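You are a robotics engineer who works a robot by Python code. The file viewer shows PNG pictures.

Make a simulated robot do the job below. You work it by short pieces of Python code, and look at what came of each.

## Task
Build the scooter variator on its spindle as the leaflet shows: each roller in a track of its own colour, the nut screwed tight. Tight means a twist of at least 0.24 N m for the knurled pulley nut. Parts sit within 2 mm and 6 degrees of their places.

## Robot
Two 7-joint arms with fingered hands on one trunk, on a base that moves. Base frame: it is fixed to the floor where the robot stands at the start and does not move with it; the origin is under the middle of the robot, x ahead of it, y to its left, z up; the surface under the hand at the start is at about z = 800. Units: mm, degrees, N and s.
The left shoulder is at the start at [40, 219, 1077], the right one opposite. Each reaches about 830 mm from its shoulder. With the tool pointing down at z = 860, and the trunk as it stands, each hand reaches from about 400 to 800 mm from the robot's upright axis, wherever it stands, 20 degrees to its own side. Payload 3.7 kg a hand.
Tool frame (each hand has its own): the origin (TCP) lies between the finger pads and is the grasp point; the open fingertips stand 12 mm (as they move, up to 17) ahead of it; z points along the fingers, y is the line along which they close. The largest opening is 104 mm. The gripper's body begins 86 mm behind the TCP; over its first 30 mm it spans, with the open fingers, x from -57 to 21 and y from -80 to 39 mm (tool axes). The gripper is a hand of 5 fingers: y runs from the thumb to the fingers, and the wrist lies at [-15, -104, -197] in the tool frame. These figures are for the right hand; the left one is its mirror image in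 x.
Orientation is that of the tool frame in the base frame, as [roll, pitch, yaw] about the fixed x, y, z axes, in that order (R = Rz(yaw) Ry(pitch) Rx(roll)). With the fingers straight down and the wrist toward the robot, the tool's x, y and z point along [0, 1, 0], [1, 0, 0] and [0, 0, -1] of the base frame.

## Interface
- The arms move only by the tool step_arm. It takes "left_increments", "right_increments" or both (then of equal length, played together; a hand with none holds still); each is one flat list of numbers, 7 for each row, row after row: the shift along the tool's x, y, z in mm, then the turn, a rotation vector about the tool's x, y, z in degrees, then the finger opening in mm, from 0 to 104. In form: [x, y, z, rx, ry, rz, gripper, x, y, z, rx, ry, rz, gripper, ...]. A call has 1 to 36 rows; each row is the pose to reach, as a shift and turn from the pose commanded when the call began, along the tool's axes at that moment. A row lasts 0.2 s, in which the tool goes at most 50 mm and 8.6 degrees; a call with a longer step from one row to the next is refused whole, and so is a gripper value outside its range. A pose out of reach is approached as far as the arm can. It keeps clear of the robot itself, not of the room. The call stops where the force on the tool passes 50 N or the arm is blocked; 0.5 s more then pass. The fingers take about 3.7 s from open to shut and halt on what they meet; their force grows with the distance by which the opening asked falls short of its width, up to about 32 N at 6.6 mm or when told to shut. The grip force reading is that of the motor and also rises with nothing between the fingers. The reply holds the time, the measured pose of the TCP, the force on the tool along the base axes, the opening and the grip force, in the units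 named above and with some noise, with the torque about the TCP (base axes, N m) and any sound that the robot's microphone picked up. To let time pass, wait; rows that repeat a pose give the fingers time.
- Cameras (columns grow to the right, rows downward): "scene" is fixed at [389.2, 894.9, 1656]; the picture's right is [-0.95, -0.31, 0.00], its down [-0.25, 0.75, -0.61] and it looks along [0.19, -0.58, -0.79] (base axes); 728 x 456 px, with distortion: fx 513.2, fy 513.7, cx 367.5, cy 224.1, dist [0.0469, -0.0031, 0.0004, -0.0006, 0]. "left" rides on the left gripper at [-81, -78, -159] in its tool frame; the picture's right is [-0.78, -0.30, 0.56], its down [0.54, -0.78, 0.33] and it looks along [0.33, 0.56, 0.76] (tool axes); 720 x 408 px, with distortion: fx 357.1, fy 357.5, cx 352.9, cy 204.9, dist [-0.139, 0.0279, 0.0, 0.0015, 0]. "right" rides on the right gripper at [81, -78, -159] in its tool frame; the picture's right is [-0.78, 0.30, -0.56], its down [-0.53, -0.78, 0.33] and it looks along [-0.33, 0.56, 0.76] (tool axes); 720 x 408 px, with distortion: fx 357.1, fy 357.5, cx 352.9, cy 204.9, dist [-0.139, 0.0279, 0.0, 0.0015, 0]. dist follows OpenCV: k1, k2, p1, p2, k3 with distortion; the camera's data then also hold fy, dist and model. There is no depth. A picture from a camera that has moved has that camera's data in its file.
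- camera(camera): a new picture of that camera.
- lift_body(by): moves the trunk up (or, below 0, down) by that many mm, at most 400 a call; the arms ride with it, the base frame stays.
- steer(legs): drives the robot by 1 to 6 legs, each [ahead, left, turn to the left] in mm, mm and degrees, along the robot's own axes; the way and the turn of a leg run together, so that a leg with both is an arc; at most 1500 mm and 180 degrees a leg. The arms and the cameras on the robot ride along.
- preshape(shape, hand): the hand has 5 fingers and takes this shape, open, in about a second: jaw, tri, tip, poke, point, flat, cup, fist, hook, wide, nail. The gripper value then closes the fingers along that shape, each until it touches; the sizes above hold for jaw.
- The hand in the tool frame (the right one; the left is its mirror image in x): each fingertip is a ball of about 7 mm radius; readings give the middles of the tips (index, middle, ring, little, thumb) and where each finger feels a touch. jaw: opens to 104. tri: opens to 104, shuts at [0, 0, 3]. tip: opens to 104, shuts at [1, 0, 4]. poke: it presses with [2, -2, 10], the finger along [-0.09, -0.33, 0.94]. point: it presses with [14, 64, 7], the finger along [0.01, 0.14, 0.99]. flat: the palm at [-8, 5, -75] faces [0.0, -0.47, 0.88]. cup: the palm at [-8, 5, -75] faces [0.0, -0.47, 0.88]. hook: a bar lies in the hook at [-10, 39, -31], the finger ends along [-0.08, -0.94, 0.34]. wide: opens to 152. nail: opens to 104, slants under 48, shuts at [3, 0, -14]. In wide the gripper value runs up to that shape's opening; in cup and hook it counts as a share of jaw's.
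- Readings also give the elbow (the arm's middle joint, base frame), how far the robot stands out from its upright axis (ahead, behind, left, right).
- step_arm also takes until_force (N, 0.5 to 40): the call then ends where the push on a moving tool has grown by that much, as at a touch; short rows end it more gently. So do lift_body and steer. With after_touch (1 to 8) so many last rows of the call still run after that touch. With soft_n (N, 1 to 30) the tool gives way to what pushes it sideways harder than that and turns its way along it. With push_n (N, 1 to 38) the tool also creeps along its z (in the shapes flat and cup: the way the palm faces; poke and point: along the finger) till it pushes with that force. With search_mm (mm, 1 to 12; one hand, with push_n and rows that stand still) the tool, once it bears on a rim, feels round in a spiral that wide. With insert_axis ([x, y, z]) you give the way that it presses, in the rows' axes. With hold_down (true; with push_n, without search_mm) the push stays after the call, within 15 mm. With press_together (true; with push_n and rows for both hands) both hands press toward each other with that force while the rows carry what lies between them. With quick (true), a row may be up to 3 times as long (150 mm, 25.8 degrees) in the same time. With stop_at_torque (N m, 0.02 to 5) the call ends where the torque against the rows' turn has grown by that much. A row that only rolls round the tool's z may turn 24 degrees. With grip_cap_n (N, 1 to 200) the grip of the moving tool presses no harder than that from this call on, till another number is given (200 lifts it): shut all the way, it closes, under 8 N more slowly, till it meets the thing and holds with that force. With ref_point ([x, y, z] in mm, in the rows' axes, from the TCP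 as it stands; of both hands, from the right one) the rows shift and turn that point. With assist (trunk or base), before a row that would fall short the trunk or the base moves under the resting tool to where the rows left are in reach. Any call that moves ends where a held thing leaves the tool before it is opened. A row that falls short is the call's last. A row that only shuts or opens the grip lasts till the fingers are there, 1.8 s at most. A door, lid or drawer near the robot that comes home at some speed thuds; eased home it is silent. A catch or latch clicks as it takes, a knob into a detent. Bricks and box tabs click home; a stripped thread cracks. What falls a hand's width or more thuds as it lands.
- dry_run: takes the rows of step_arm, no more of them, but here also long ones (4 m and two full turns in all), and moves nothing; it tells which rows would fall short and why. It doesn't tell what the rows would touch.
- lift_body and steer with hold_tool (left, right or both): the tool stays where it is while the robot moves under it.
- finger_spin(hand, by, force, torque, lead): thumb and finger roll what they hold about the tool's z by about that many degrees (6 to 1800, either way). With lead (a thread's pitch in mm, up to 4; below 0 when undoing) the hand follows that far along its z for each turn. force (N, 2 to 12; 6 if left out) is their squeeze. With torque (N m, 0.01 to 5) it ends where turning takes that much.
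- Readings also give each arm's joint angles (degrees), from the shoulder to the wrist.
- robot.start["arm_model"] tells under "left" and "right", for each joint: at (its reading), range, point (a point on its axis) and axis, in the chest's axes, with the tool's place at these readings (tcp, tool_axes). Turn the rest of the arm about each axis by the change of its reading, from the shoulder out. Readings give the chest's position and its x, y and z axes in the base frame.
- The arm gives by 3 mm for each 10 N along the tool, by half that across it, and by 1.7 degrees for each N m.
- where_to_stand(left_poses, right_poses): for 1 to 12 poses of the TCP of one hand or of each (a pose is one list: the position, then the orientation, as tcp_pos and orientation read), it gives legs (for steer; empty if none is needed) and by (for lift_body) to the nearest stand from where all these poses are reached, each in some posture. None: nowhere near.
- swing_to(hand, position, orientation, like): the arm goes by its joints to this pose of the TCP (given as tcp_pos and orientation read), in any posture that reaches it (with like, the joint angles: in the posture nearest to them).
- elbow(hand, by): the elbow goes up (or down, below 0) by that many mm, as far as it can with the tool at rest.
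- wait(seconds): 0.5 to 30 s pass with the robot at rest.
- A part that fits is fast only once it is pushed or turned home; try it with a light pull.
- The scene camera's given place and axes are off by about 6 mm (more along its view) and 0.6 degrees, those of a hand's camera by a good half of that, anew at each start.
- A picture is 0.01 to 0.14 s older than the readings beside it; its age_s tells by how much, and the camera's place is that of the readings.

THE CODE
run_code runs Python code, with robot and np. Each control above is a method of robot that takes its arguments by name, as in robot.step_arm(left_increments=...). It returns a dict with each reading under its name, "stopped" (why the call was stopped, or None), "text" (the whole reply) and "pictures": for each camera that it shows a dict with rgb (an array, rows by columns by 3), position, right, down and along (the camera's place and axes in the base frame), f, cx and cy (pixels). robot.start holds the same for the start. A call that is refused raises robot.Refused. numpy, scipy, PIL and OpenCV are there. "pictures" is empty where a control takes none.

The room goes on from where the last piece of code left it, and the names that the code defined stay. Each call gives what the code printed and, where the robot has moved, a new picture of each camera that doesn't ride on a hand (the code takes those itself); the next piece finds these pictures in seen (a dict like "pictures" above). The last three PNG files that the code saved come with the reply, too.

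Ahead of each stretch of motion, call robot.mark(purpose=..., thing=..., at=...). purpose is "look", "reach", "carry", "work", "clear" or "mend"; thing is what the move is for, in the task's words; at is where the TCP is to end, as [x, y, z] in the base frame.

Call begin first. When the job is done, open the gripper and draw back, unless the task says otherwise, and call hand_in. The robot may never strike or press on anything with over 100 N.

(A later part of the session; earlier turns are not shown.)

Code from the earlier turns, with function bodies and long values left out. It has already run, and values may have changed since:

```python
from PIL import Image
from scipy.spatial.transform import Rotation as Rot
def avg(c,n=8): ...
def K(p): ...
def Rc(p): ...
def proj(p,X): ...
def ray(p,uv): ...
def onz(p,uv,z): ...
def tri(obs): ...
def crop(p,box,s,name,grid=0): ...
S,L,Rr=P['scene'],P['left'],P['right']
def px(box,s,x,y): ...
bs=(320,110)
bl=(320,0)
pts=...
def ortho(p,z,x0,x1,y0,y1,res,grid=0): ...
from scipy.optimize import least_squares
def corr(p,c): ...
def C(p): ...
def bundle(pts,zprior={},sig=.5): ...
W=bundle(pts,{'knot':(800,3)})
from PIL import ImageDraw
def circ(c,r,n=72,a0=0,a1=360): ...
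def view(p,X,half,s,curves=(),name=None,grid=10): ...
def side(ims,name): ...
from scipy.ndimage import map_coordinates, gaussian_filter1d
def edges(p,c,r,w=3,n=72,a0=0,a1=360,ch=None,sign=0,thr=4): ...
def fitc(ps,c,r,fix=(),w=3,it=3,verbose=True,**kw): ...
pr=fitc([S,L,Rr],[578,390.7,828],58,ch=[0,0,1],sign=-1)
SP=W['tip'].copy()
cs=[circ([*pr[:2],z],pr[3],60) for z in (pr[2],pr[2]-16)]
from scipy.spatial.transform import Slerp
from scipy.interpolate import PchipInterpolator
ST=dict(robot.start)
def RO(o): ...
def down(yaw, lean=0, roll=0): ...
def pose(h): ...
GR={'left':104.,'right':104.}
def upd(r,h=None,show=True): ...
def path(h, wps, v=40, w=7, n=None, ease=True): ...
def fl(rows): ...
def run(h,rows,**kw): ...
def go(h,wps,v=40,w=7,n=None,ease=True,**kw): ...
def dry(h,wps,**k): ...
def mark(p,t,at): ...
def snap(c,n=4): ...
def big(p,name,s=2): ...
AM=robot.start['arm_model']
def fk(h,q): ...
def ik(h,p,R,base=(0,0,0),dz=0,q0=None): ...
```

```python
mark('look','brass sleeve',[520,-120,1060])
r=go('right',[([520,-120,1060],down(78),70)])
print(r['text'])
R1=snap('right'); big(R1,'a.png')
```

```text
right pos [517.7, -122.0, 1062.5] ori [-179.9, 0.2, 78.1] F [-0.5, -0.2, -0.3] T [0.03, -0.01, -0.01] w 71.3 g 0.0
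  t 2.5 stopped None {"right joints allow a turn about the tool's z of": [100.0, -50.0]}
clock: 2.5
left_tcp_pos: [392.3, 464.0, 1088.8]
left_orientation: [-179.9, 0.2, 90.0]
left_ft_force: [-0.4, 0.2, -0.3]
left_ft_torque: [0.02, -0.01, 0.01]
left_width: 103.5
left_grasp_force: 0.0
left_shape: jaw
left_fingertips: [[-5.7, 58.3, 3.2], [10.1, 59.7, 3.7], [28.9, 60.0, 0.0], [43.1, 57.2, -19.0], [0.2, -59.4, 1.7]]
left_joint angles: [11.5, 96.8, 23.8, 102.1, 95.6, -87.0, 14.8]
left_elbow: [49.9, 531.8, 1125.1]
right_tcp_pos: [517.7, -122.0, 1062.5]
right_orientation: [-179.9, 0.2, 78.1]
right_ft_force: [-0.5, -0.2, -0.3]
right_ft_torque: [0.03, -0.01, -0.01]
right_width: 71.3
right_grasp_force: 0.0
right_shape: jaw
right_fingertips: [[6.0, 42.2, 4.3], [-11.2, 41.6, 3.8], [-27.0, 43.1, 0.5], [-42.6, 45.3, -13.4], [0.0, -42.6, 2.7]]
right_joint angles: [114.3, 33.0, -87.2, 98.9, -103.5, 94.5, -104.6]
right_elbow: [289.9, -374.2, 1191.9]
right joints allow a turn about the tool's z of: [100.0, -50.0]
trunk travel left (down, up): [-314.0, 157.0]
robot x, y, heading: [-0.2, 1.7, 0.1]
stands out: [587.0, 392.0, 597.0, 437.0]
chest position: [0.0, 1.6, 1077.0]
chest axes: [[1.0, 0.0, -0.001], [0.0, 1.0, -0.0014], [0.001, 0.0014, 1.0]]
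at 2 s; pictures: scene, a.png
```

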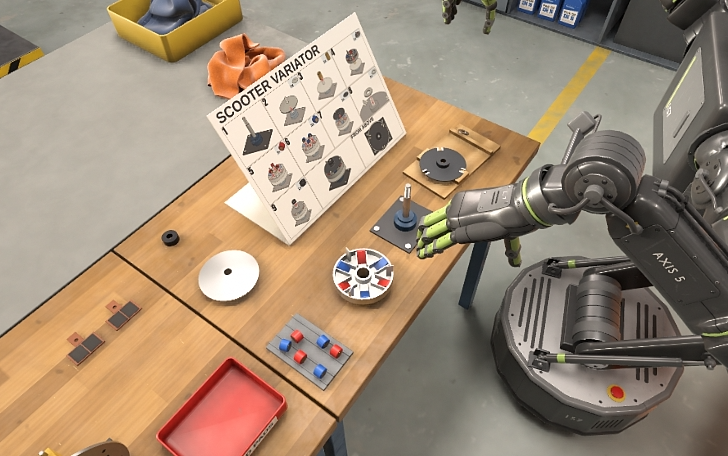

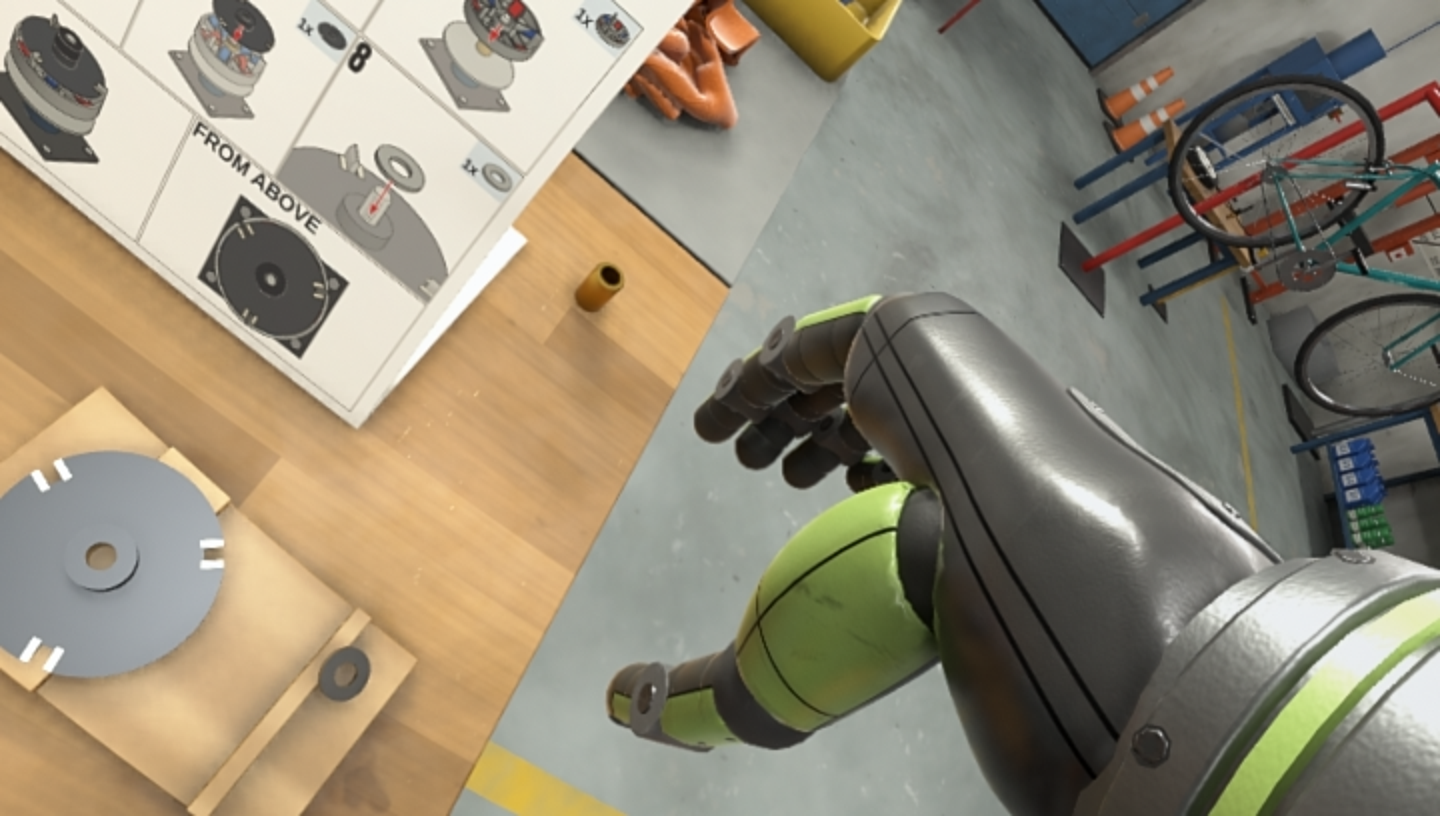

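```python
def camtool(h,p,pos,R): return R.inv().apply(p['position']-pos), (R.inv().as_matrix()@Rc(p).T)
print(camtool('right',Rr,np.array(robot.start['right_tcp_pos']),RO(robot.start['right_orientation'])))
print(camtool('right',R1,*pose('right')))
print(camtool('left',L,np.array(robot.start['left_tcp_pos']),RO(robot.start['left_orientation'])))
b=onz(C(R1),[(296,148)],800); print(b)
side([view(R1,b+[0,0,20],25,16),view(R1,W['washer'],25,16)],'a.png')
crop(R1,(0,170,220,408),5,'b.png',10)
crop(R1,(0,0,330,220),5,'c.png',10)
print('foot corner',onz(C(R1),[(263,119.5)],802))
```

```text
(array([  81.73623632,  -79.54229786, -157.45758325]), array([[-0.77469821, -0.53625865, -0.33506618],
       [ 0.29645114, -0.77606236,  0.55663626],
       [-0.55853327,  0.33189436,  0.76018861]]))
(array([  80.78613263,  -79.35120466, -159.54471816]), array([[-0.77601471, -0.53424277, -0.33523995],
       [ 0.29550461, -0.7775442 ,  0.5550694 ],
       [-0.5572057 ,  0.33167707,  0.76125694]]))
(array([ -81.75242449,  -77.6       , -158.11559408]), array([[-0.77363408,  0.53616318,  0.33766753],
       [-0.29618688, -0.77710397,  0.5553222 ],
       [ 0.56014609,  0.32960349,  0.75999862]]))
[ 774.65404537 -161.4674337   800.        ]
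None right box (np.int64(277), np.int64(117)) s 16
None right box (np.int64(144), np.int64(310)) s 16
foot corner [ 794.16958683 -100.53574946  802.        ]
at 2 s; pictures: a.png, b.png, c.png
```

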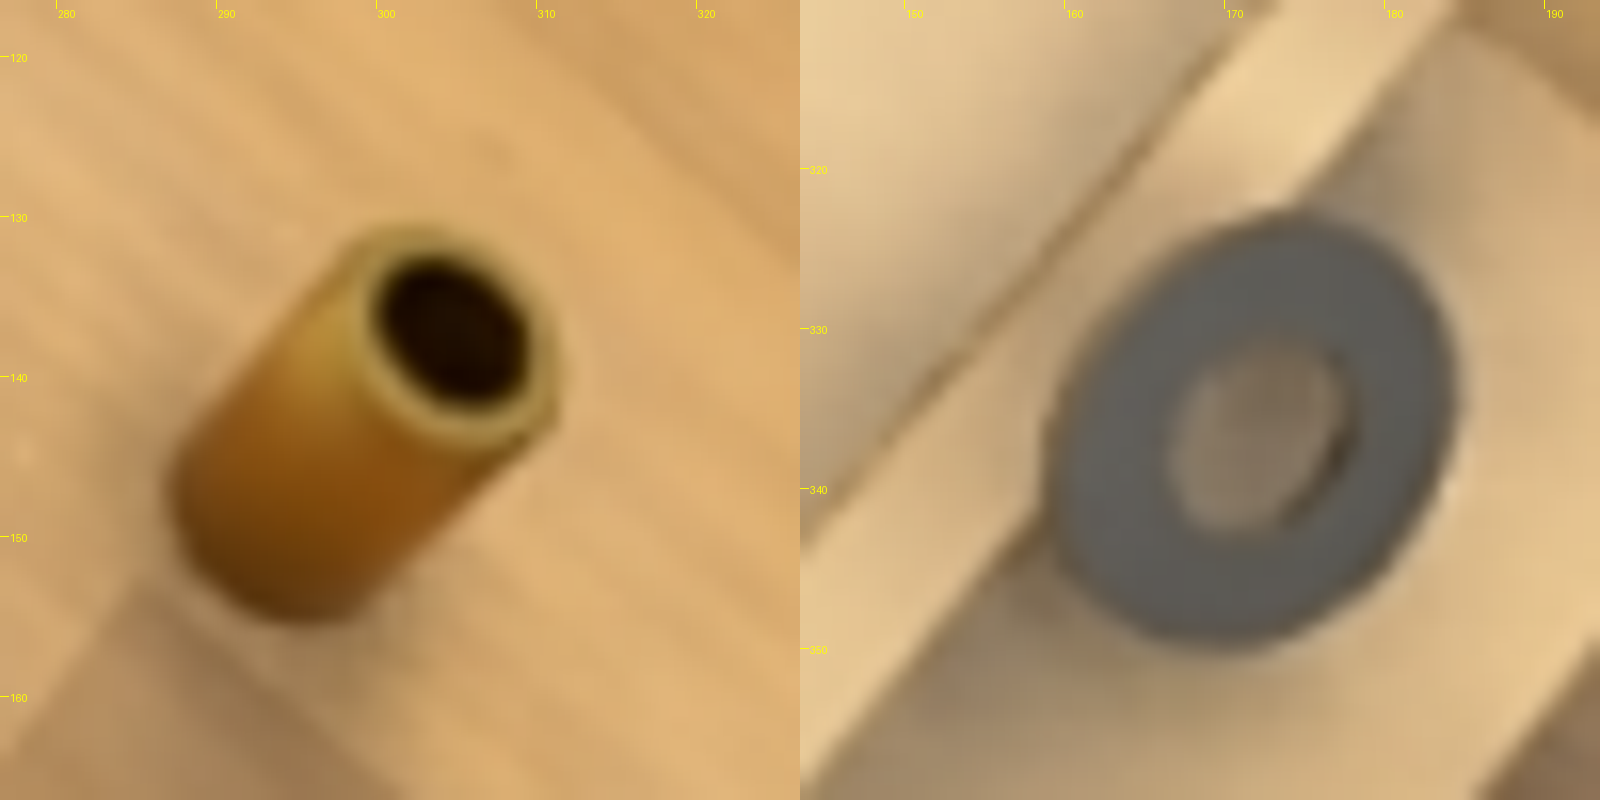

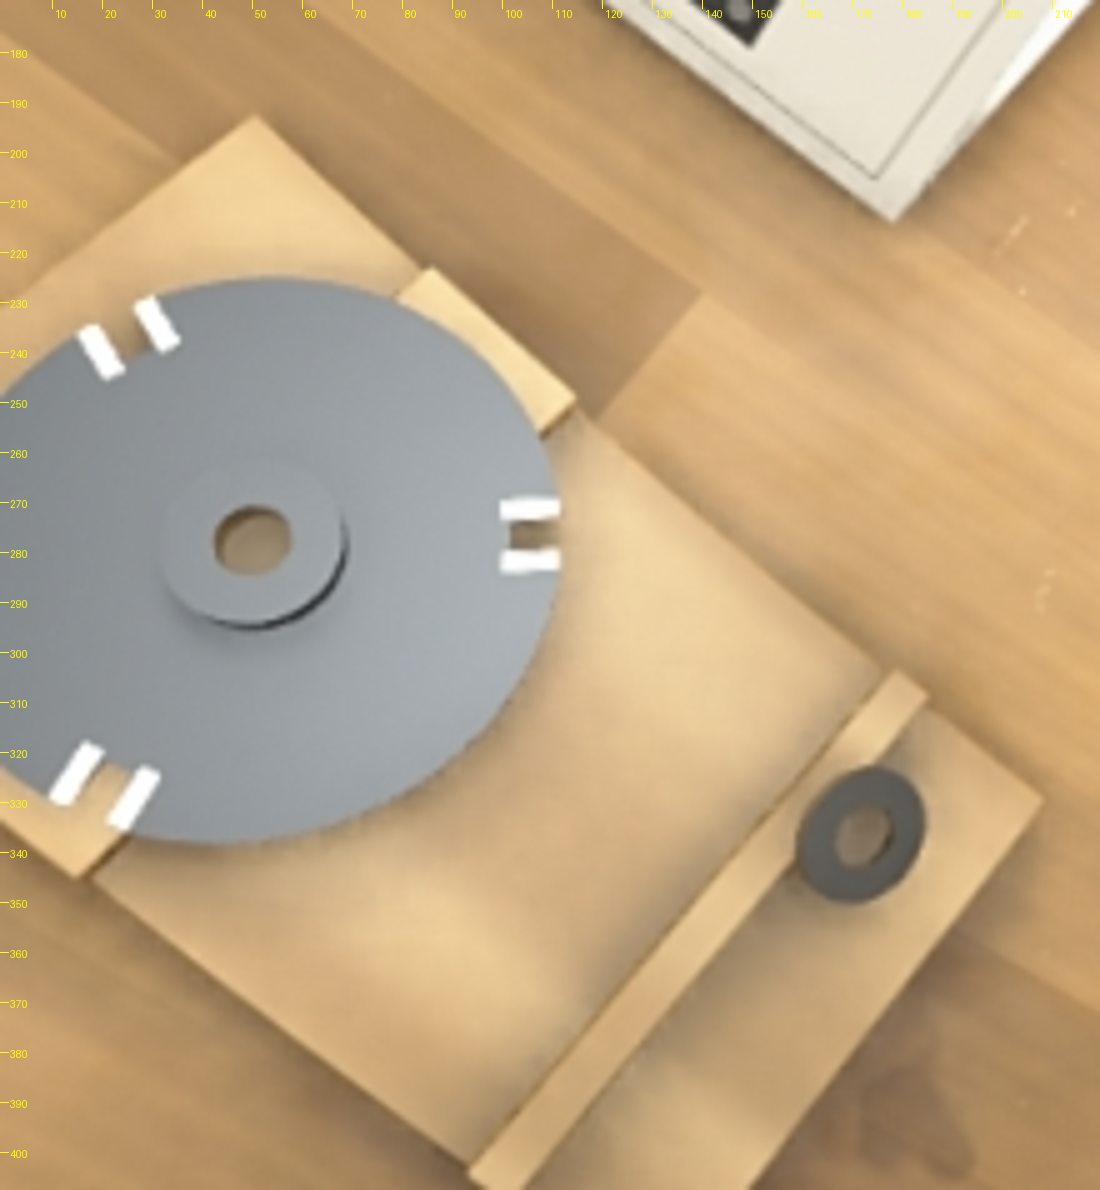

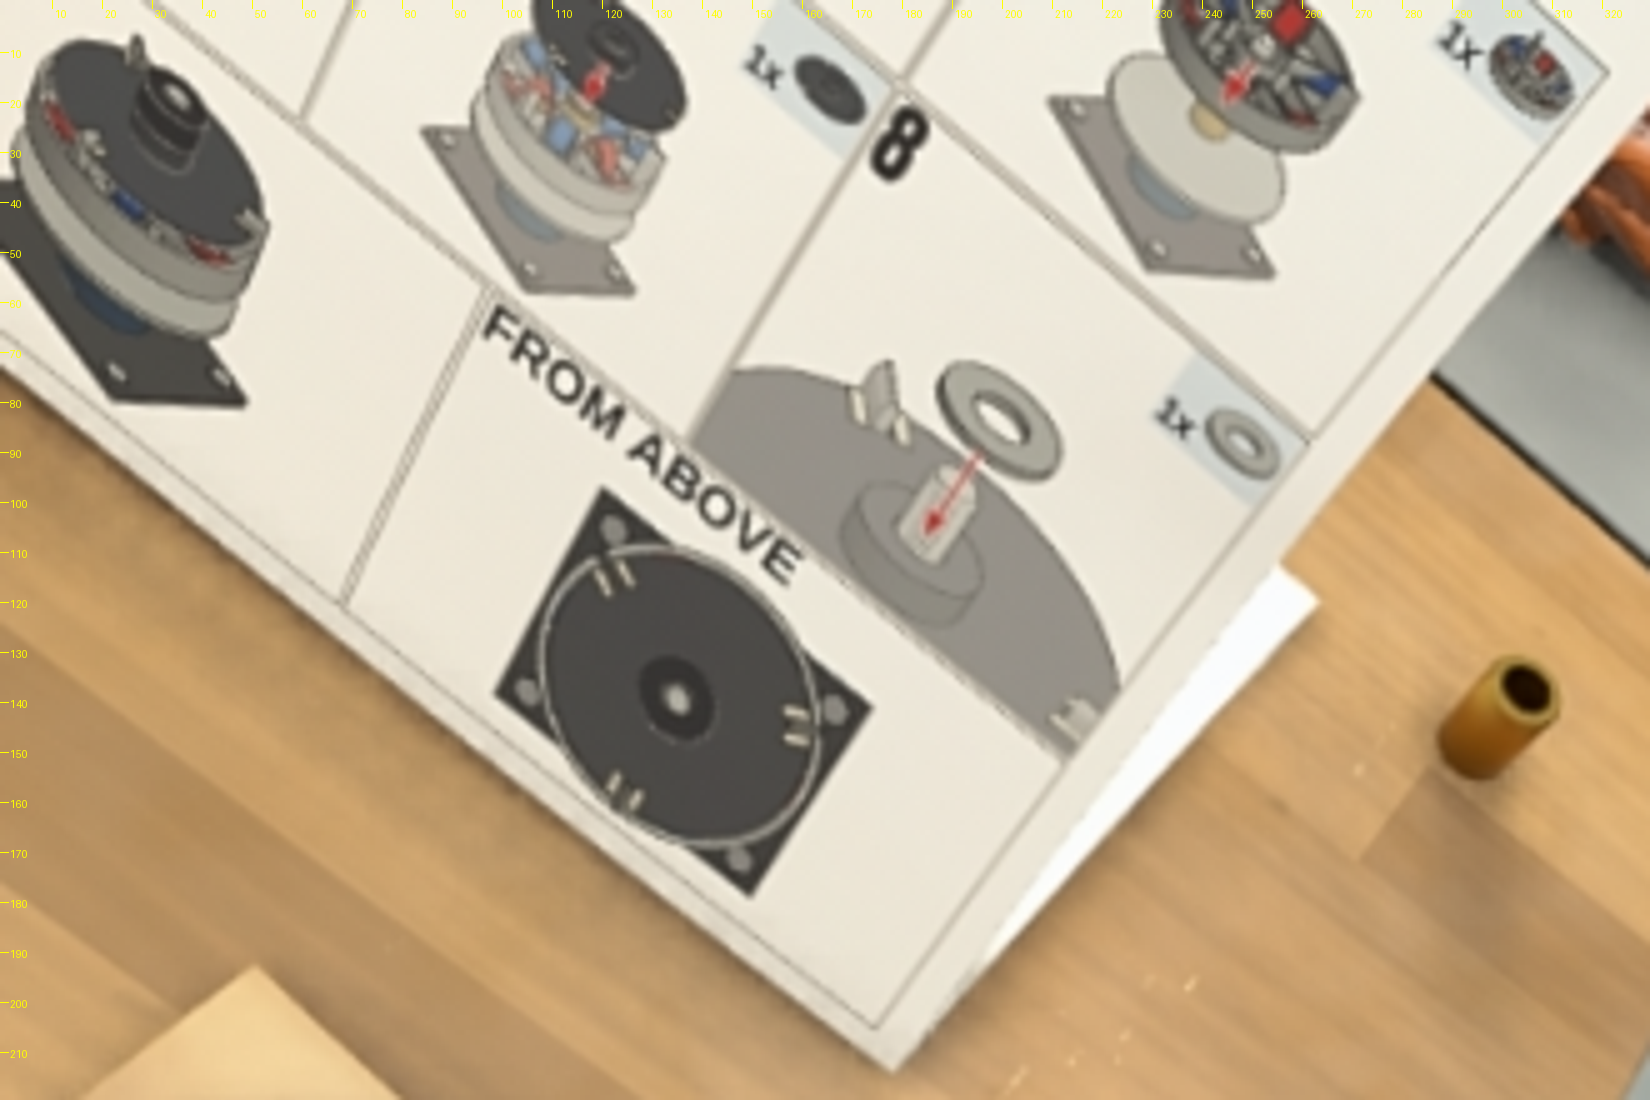

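```python
p=robot.camera(camera='left')['pictures']['left']; print(p['position'],p['along'],L['position'],L['along'])
# more tie points
pts['ramp'].append((R1,px((0,170),5,253,540)))
pts['leafR'].append((R1,px((0,170),5,892,221)))
pts['washer'].append((R1,px((144,310),16,1256-800,437)))
pts['rk1']=[(S,px(bs,6,497,372)),(Rr,px((180,190),6,481,83)),(R1,px((0,170),5,255,115)),(L,px(bl,4,1394,96))]
pts['plank']=[(Rr,px((180,190),6,795,300)),(R1,px((0,170),5,705,292)),(S,px(bs,6,568,218))]
pts['rk2']=[(Rr,px((180,190),6,1027,791)),(R1,px((0,170),5,1045,800))]
W=bundle(pts,{'knot':(800,3),'plank':(800,3)})
cs=[circ([0,2,z],r,90) for z,r in [(30,300),(280,250)]]
ln=lambda a,b,n=40: np.linspace(np.array(a,float),np.array(b,float),n)
cs+=[ln([365,-90,0],[365,-90,760]),ln([130,0,700],[130,0,1200])]
view(S,[100,0,500],225,3,cs,'a.png',50)
for z in (300,400,500,600): print(z,onz(C(S),[(340,425),(335,455)],z))
print(onz(C(L),[(488,302),(470,306)],0))
print(onz(C(Rr),[(25,211)],0))
print(tri([(C(R1),(304.7,137.3)),(C(R1),(304.8,137.3))]) if 0 else '')
for z in (835,840,845): print(fitc([R1],onz(C(R1),[(304.7,137.3)],z),7.5,fix='z',sign=1))
print(fitc([R1],[775,-161.5,800],11,fix='zr',sign=1,a0=70,a1=240))
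```

```text
[ 314.9  383.  1247.2] [ 0.5546  0.3343 -0.762 ] [ 314.8  383.2 1247.1] [ 0.5553  0.335  -0.7612]
scene [-3.15 -3.76  0.22  0.62 -0.42  0.17] [4.7  4.82 6.42 0.26 0.25 0.25]
left [ 1.67  4.11  2.06 -0.23  0.16  0.08] [2.63 2.74 2.76 0.26 0.25 0.18]
right [ 0.45 -1.24 -7.4  -0.09  0.28  0.36] [2.33 2.62 2.22 0.19 0.24 0.2 ]
tip [537.5 228.4 921. ] [3.  2.7 2.2] [0.2, 0.1, 0.1]
b1 [590.  264.3 807.3] [3.4 3.  2.5] [0.1, 0.1, 0.1]
b2 [515.4 287.3 806.9] [3.3 2.9 2.5] [0.1, 0.1, 0.1]
b3 [485.8 193.7 807.8] [3.1 2.8 2.8] [0.0, 0.0]
b4 [560.3 170.4 807.7] [3.3 2.9 2.8] [0.0, 0.0]
hub [577.1 390.2 828.3] [3.5 3.1 2.5] [0.2, 0.2, 0.2]
ramp [499.7  50.2 830.4] [2.9 2.6 2.4] [0.2, 0.1, 0.1]
washer [477. -74. 816.] [2.8 2.4 2.9] [0.3, 0.4, 0.3]
leafL [747.9 357.7 802.5] [4.1 3.4 2.8] [0.3, 0.5, 0.3]
leafR [611.  -39.8 803.3] [3.2 2.7 2.8] [0.3, 0.4, 0.1]
nut [983.4 418.9 817.4] [5.6 4.  3.8] [0.2, 0.2]
face [825.2 465.7 826. ] [4.7 3.7 3.4] [0.1, 0.1]
knot [685.7 251.6 799.7] [3.7 3.2 2.2] [0.3, 0.4, 0.3]
rk1 [582.7  89.5 806.6] [3.2 2.8 2.2] [0.1, 0.3, 0.3, 0.1]
plank [580.9  -7.2 800. ] [3.1 2.7 2.2] [0.2, 0.3, 0.2]
rk2 [ 493.6 -111.1  805.1] [2.8 2.4 3.6] [0.4, 0.3]
a.png scene box (np.int64(356), np.int64(44)) s 3
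300 [[600.23467435 525.13915553 300.        ]
 [587.19502658 595.65160134 300.        ]]
400 [[584.98783227 552.2194729  400.        ]
 [572.90831144 617.53999176 400.        ]]
500 [[569.7409902  579.29979026 500.        ]
 [558.6215963  639.42838218 500.        ]]
600 [[554.49414812 606.38010763 600.        ]
 [544.33488117 661.31677259 600.        ]]
[[563.95277079 596.35699017   0.        ]
 [579.61995234 657.34198251   0.        ]]
[563.09621639 590.34495584   0.        ]

[ 771.26 -160.38  835.      7.76] n [72] mad 0.14
[ 771.25713422 -160.38493878  835.            7.76341581]
[ 767.22 -158.63  840.      7.66] n [72] mad 0.14
[ 767.22260015 -158.63395016  840.            7.66289372]
[ 763.2  -156.88  845.      7.56] n [72] mad 0.07
[ 763.19944325 -156.87539248  845.            7.56318482]
[ 769.28 -159.59  800.     11.  ] n [72] mad 0.17
[ 769.28499903 -159.59357892  800.           11.        ]
at 2 s; pictures: a.png
```

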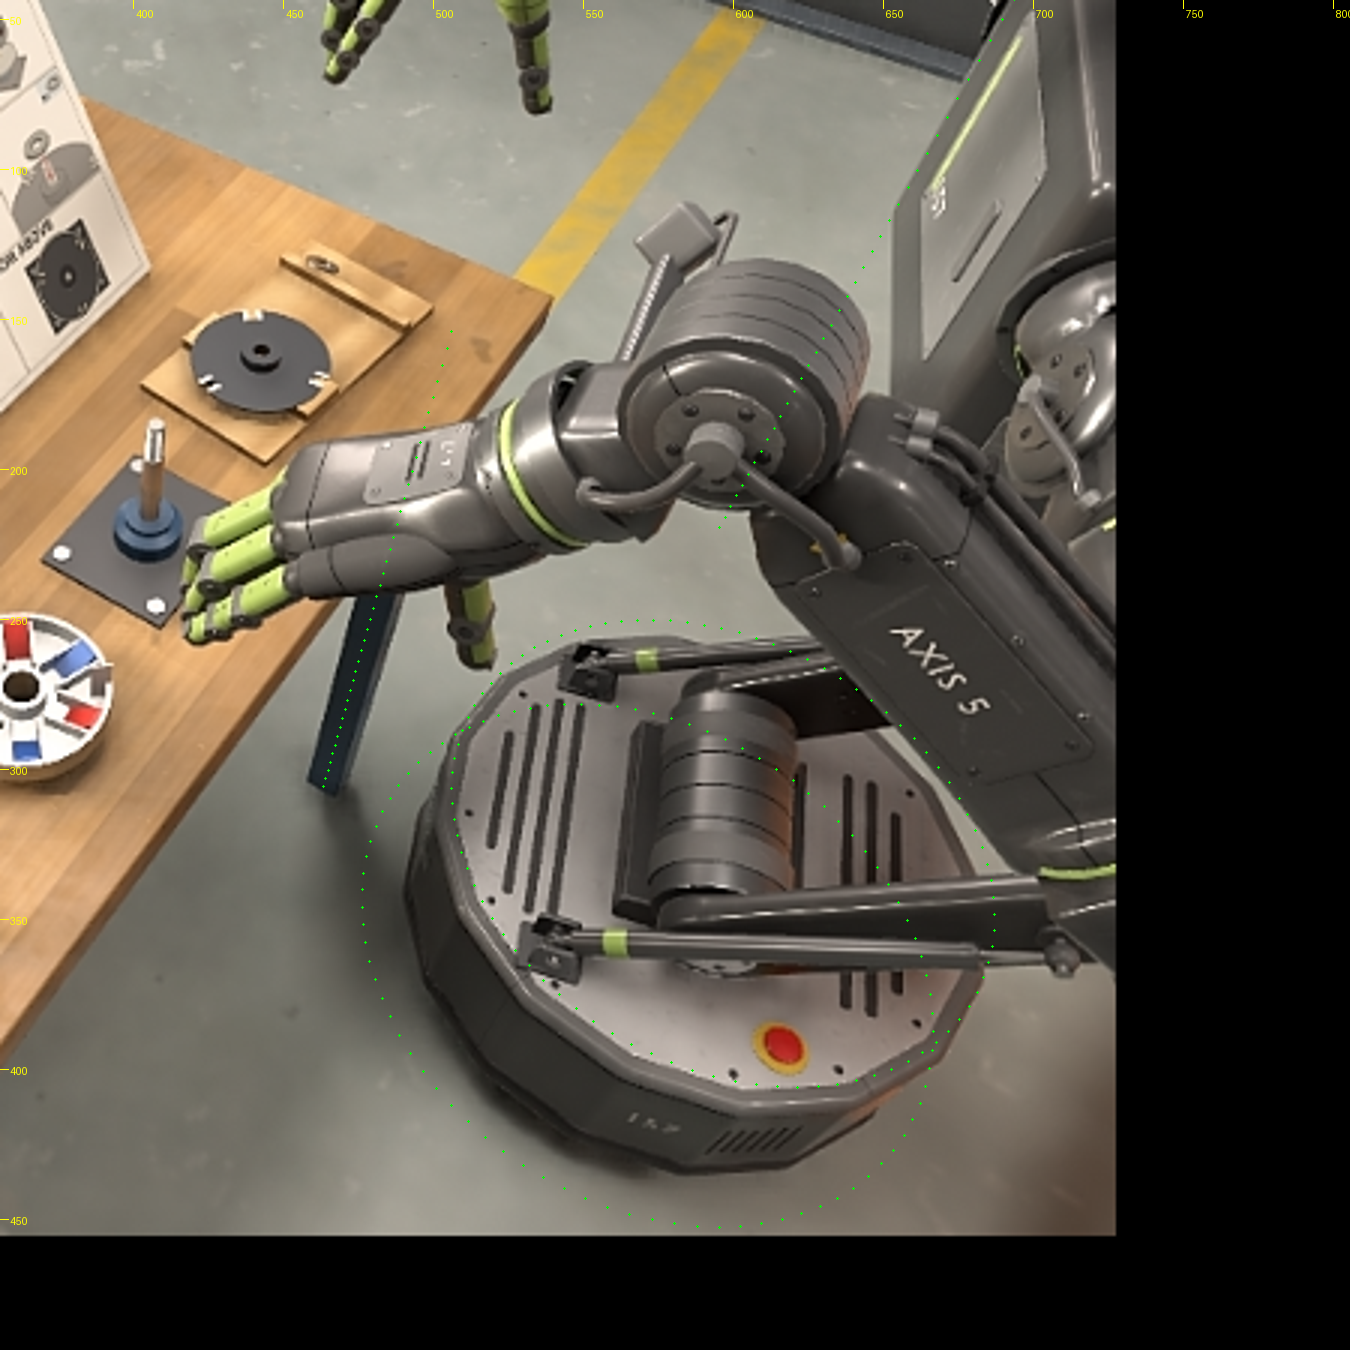

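```python
LF=np.array([W['leafR'],W['leafL'],[756,-90,1063]])
def leafdist(X):
    e1=LF[1]-LF[0]; e2=LF[2]-LF[0]; d=X-LF[0]
    a=np.clip(d@e1/(e1@e1),0,1); b=np.clip(d@e2/(e2@e2),0,1)
    return np.linalg.norm(d-a[:,None]*e1-b[:,None]*e2,axis=1)
def handpts(h,g):
    H=np.array([[81,-78,-159,32],[-15,-104,-197,58],[-15,-50,-140,48],[6,g/2+7,3,9],[-43,g/2+12,-15,9],[10,g/2+22,-35,12],[-48,g/2+20,-45,12],[8,25,-85,20],[-45,25,-85,20],[0,-g/2-7,3,9],[0,-45,-70,22]],float)
    if h=='left': H[:,0]*=-1
    return H
def clear(h,rows,start=None):
    p,R=start or pose(h); m=[]
    for r in rows:
        pp=p+R.apply(r[:3]); RR=R*Rot.from_rotvec(r[3:6],degrees=True); H=handpts(h,r[6])
        m.append((leafdist(pp+RR.apply(H[:,:3]))-H[:,3]).min())
    return np.round(m)
SL=np.array([769.3,-159.6])
for yaw in (100,110,116,125):
    print(yaw,[clear('right',[[0,0,0,0,0,0,50]],(np.r_[SL,z],down(yaw)))[0] for z in (828,860,900)])
mark('reach','brass sleeve',[*SL,828])
r=upd(robot.steer(legs=[[80,60,0]])); print(ST['robot x, y, heading'])
wps=[([665,-180,960],down(108),None),([*SL,875],down(116),52)]
print(clear('right',path('right',wps))); dry('right',wps)
```

```text
100 [np.float64(5.0), np.float64(17.0), np.float64(35.0)]
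110 [np.float64(23.0), np.float64(32.0), np.float64(48.0)]
116 [np.float64(34.0), np.float64(42.0), np.float64(56.0)]
125 [np.float64(50.0), np.float64(56.0), np.float64(65.0)]
left pos [469.1, 524.5, 1089.0] ori [-179.9, 0.2, 90.0] F [0.0, 0.0, 1.4] T [0.04, -0.02, 0.01] w 103.5 g 0.0
right pos [594.5, -61.9, 1063.1] ori [-179.9, 0.2, 78.1] F [-0.1, 0.1, -0.3] T [0.01, -0.02, -0.03] w 71.4 g 0.0
  t 4.2 stopped None {}
[73.9, 60.7, -0.1]
[86. 74. 66. 65. 65. 64. 62. 63. 63. 47.]
10 rows: right hand would fall short: row 9, 10 (row 9: joint 7 at its end (1 is at the shoulder); short by 35.0 mm and 3.0 degrees; another posture of the arm reaches the last pose; with assist the robot looks for a place from which the rows are in reach)
right fingertips at the last pose, as now bent (base frame): [[804.0, -136.0, 871.0], [812.0, -151.0, 871.0], [820.0, -165.0, 875.0], [828.0, -178.0, 888.0], [731.0, -178.0, 872.0]]
at 4 s; pictures: scene
```

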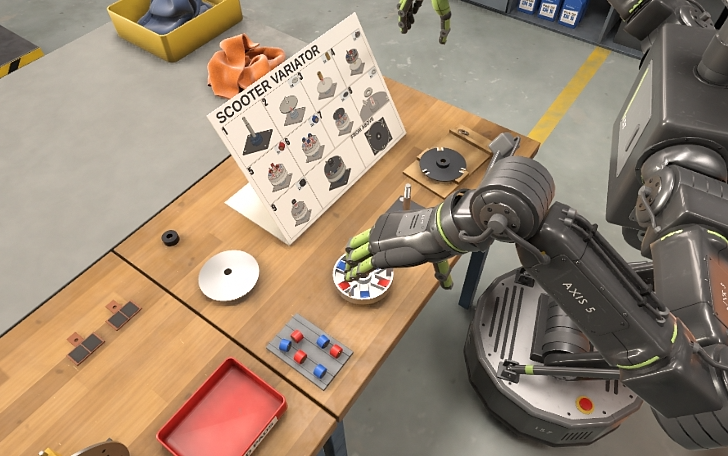

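```python
R2=snap('right'); L2=snap('left'); S2=snap('scene')
def base():
    c=ST['chest position']; return (c[0],c[1],ST['robot x, y, heading'][2]), c[2]-1076
def fkw(h,q,b=None):
    b,dz=b or base(); B=Rot.from_euler('z',b[2],degrees=True); o=np.array([b[0],b[1],1076+dz]); a,R,J=fk(h,q)
    return B.apply(a)+o,B*Rot.from_matrix(R),B.apply(J)+o
QN=np.array([50,50,-20,80,60,-60,0.])
q0=np.array(ST['right_joint angles'])
for tgt in ([*SL,885],[745,-175,920],[700,-200,950],[660,-220,1000]):
    q1,e,el=ik('right',tgt,down(116),*base(),q0=QN); print(tgt,q1,e,el)
    out=[]
    for s in np.linspace(0,1,11):
        p,R,J=fkw('right',q0+s*(q1-q0)); out.append(np.r_[p,clear('right',[[0,0,0,0,0,0,104]],(p,R))])
    print(np.round(out).astype(int).T)
big(R2,'a.png'); big(L2,'b.png')
```

```text
[np.float64(769.3), np.float64(-159.6), 885] [ 80.  28. -63.  50.  73. -64.  -8.] 0.0 [ 402. -292. 1035.]
[[ 592  577  570  591  647  728  808  863  875  840  772]
 [ -65   22   91  122  104   42  -43 -124 -176 -188 -166]
 [1066 1066 1114 1192 1266 1303 1281 1200 1085  970  888]
 [  83   93  130  166  173  126   76   50   47   47   51]]
[745, -175, 920] [ 81.  34. -63.  60.  75. -68.  -4.] 0.0 [ 387. -323. 1046.]
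[[ 592  573  562  580  632  710  788  841  851  815  745]
 [ -65   22   90  119   98   35  -50 -130 -180 -193 -174]
 [1066 1066 1116 1195 1272 1310 1289 1211 1100  992  917]
 [  83   96  137  176  185  135   91   72   66   48   63]]
[700, -200, 950] [ 81.  43. -60.  74.  76. -74.   0.] 0.0 [ 357. -365. 1049.]
[[ 592  569  552  564  611  683  757  806  813  773  700]
 [ -65   21   87  112   86   18  -69 -148 -197 -211 -198]
 [1066 1068 1120 1204 1284 1324 1305 1229 1123 1021  952]
 [  83   99  146  192  201  155  120  110   88   65   75]]
[660, -220, 1000] [ 89.  51. -65.  82.  83. -77.   3.] 0.0 [ 329. -395. 1082.]
[[ 592  566  545  553  597  665  733  777  780  737  660]
 [ -65   18   81  102   72    1  -87 -167 -217 -231 -221]
 [1066 1070 1126 1214 1297 1341 1326 1257 1158 1064 1003]
 [  83  103  153  202  219  181  156  152  126   82   83]]
at 4 s; pictures: a.png, b.png
```

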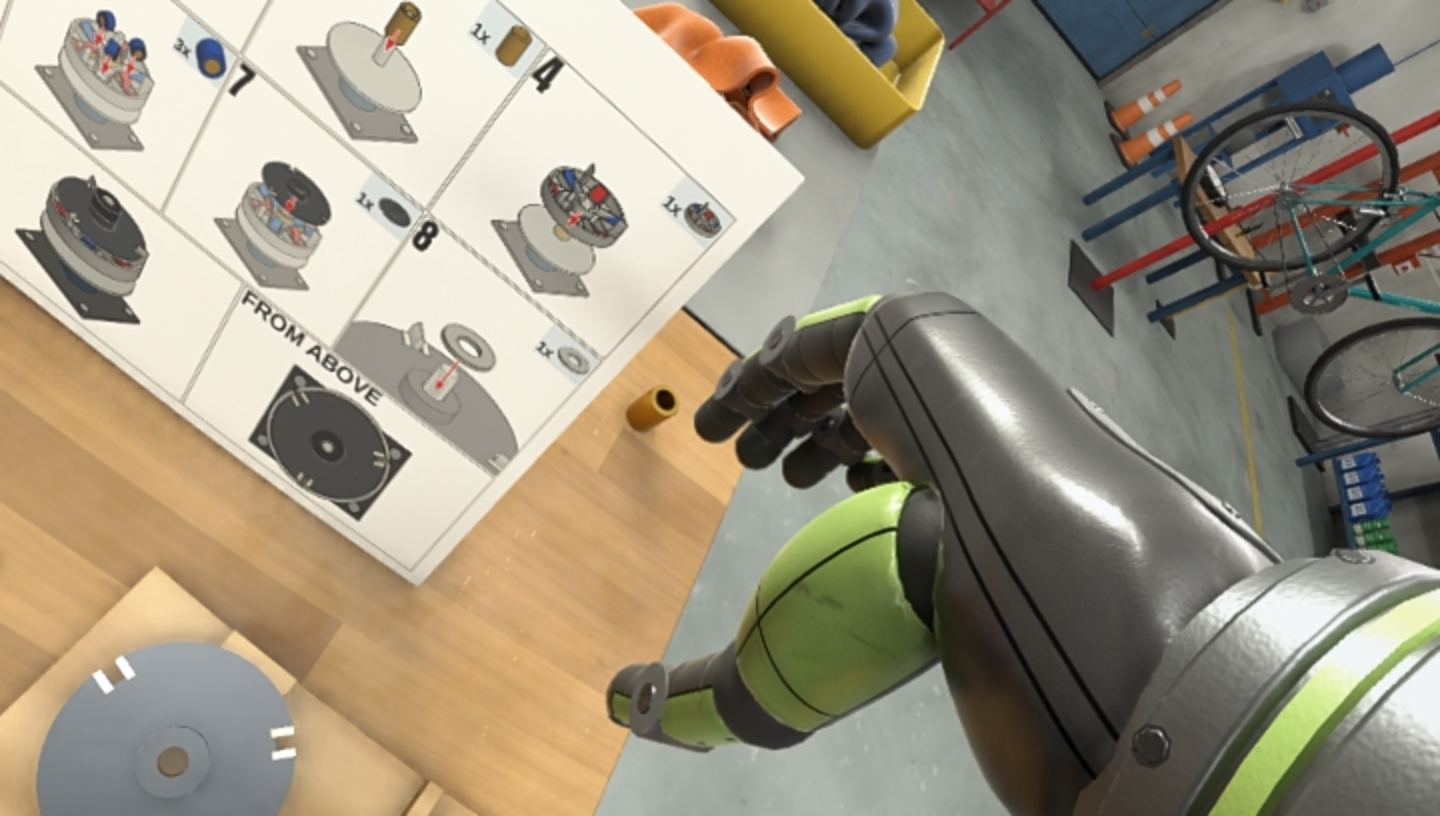

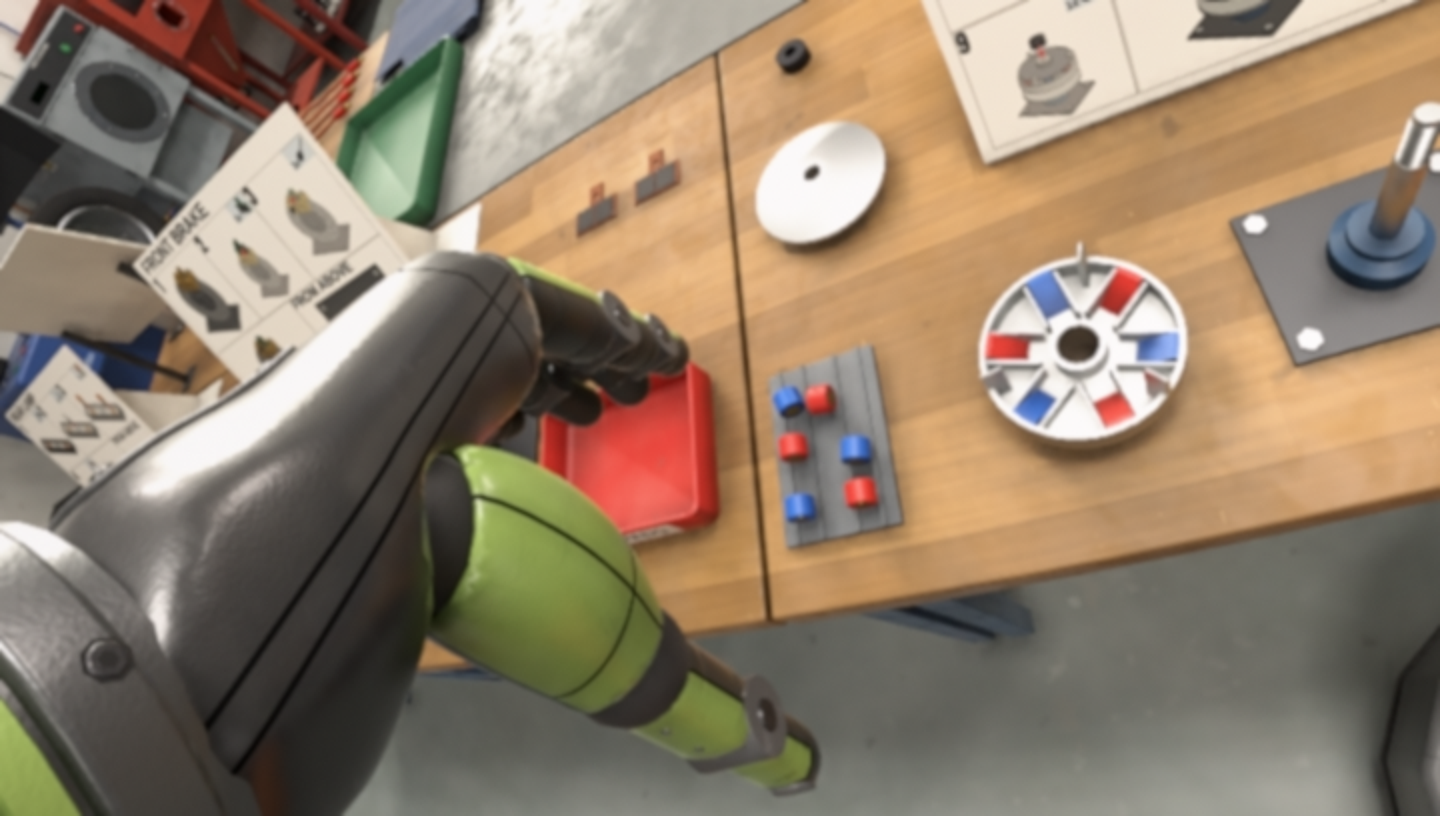

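```python
def handpts(h,g):
    H=np.array([[85,-85,-168,25],[-15,-104,-197,58],[-15,-50,-140,48],[6,g/2+7,3,9],[-43,g/2+12,-15,9],[10,g/2+22,-35,12],[-48,g/2+20,-45,12],[8,25,-85,20],[-45,25,-85,20],[0,-g/2-7,3,9],[0,-45,-70,22]],float)
    if h=='left': H[:,0]*=-1
    return H
sl=fitc([R1,R2],[*SL,838],7.7,sign=1)
print(fitc([R2],[*SL,800],11,fix='zr',sign=1,a0=70,a1=230))
for lean in (0,8):
  for roll in (0,8,14):
    for yaw in (85,92,99,106):
        R=down(yaw,lean,roll); q1,e,el=ik('right',[*SL,830],R,*base(),q0=np.array([100,30,-90,50,-95,70,-160.]))
        wps=[([670,-175,960],down(yaw-4,lean,roll),None),([*SL,875],R,52),([*SL,830],R,52)]; rows=path('right',wps)
        t=robot.dry_run(right_increments=fl(rows))['text'].split('\n')[0][:110]
        print(lean,roll,yaw,q1,e,clear('right',rows).min(),t)
view(S2,L2['position'],50,8,[np.array([L2['position'],L2['position']-12*L2['along']])],'a.png')
```

```text
[ 767.45 -158.75  839.75    7.64] n [72, 72] mad 0.02
[ 768.55 -160.12  800.     11.  ] n [72] mad 0.16
[ 768.55003123 -160.12286515  800.           11.        ]
0 0 85 [  89.   29.  -99.   59. -112.   53. -134.] 0.0 0.0 every row is in reach
0 0 92 [  89.   30.  -98.   58. -107.   50. -145.] 0.0 9.0 every row is in reach
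0 0 99 [  88.   30.  -97.   57. -102.   48. -156.] 0.0 19.0 every row is in reach
0 0 106 [  86.   30.  -93.   54.  -97.   48. -169.] 0.0 31.0 every row is in reach
0 8 85 [  87.   32.  -96.   60. -107.   48. -137.] 0.0 9.0 every row is in reach
0 8 92 [  86.   32.  -93.   57. -101.   47. -150.] 0.0 21.0 every row is in reach
0 8 99 [  84.   32.  -89.   54.  -95.   48. -163.] 0.0 32.0 every row is in reach
0 8 106 [  84.   32.  -90.   53.  -90.   47. -172.] 6.0 43.0 right hand would fall short: row 9, 10, 11 (row 9: joint 7 at its end (1 is at the shoulder); short by 13.0 mm
0 14 85 [  85.   34.  -92.   59. -103.   45. -140.] 0.0 23.0 every row is in reach
0 14 92 [  83.   33.  -88.   56.  -96.   46. -154.] 0.0 34.0 every row is in reach
0 14 99 [  80.   32.  -82.   51.  -91.   49. -169.] 0.0 45.0 every row is in reach
0 14 106 [  81.   33.  -83.   53.  -90.   48. -172.] 12.9 55.0 right hand would fall short: row 9, 10, 11 (row 9: joint 7 at its end (1 is at the shoulder); short by 32.0 mm
8 0 85 [  89.   33. -102.   69. -125.   48. -121.] 0.0 13.0 every row is in reach
8 0 92 [  89.   34. -101.   68. -119.   43. -131.] 0.0 22.0 every row is in reach
8 0 99 [  89.   35. -101.   67. -112.   39. -144.] 0.0 34.0 every row is in reach
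8 0 106 [  87.   36.  -99.   64. -102.   36. -159.] 0.0 47.0 every row is in reach
8 8 85 [  87.   36.  -98.   69. -120.   42. -124.] 0.0 23.0 every row is in reach
8 8 92 [  87.   37.  -98.   67. -111.   38. -137.] 0.0 35.0 every row is in reach
8 8 99 [  85.   37.  -95.   64. -101.   36. -154.] 0.0 48.0 every row is in reach
8 8 106 [  81.   36.  -86.   59.  -93.   39. -172.] 0.0 60.0 every row is in reach
8 14 85 [  85.   38.  -96.   69. -115.   38. -127.] 0.0 36.0 every row is in reach
8 14 92 [  84.   38.  -94.   65. -103.   35. -144.] 0.0 48.0 every row is in reach
8 14 99 [  80.   38.  -87.   61.  -94.   37. -163.] 0.0 60.0 every row is in reach
8 14 106 [  79.   37.  -84.   60.  -90.   38. -172.] 8.6 68.0 right hand would fall short: row 9, 10, 11 (row 9: joint 7 at its end (1 is at the shoulder); short by 19.0 mm
a.png scene box (np.int64(446), np.int64(101)) s 8
at 4 s; pictures: scene, a.png
```

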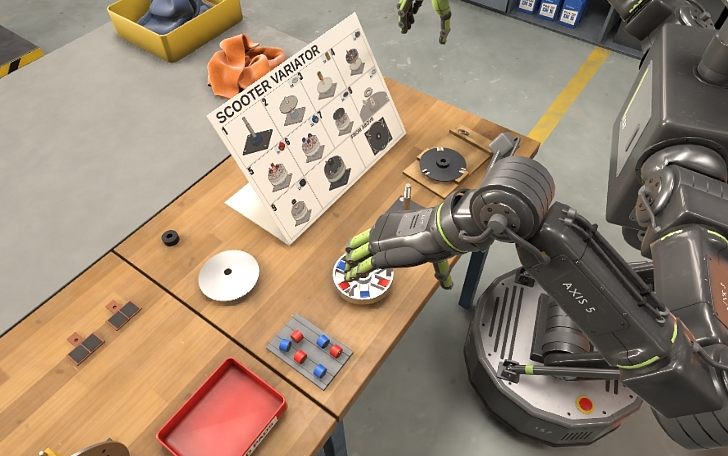

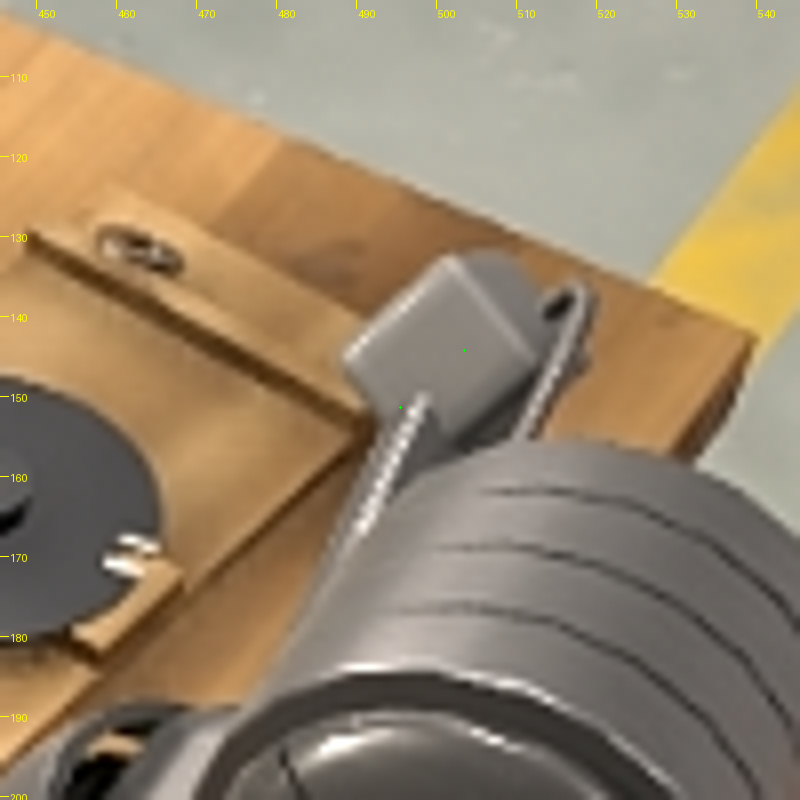

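```python
SL=np.array([768.3,-159.5])
mark('reach','brass sleeve',[*SL,830])
upd(robot.preshape(shape='tri',hand='right'),'right'); GR['right']=104.
R=down(104)
go('right',[([670,-175,960],down(100),70),([*SL,872],R,50)])
print(ST['right_fingertips'],ST['right_joint angles'])
R3=snap('right'); big(R3,'a.png')
view(R3,[*SL,830],60,8,[circ([*SL,839],7.6,30),circ([*SL,800],11,30)],'b.png')
```

```text
right pos [594.4, -61.9, 1063.3] ori [-179.9, 0.2, 78.1] F [0.2, -0.6, 0.4] T [0.02, 0.0, -0.01] w 95.3 g 0.0
  t 5.1 stopped None {}
right pos [768.6, -160.7, 872.1] ori [-179.9, 0.1, 103.9] F [-0.7, 0.2, 1.4] T [0.02, 0.0, 0.01] w 66.6 g 0.0
  t 7.7 stopped None {"right joints allow a turn about the tool's z of": [80.0, 0.0]}
[[8.5, 55.9, 3.8], [-8.4, 33.1, 3.8], [-24.8, -7.0, -55.7], [-35.5, -9.4, -61.7], [0.0, -34.2, 2.9]] [88.5, 32.1, -88.0, 57.8, -100.5, 54.3, -165.4]
b.png right box (np.int64(251), np.int64(218)) s 8
at 8 s; pictures: scene, a.png, b.png
```

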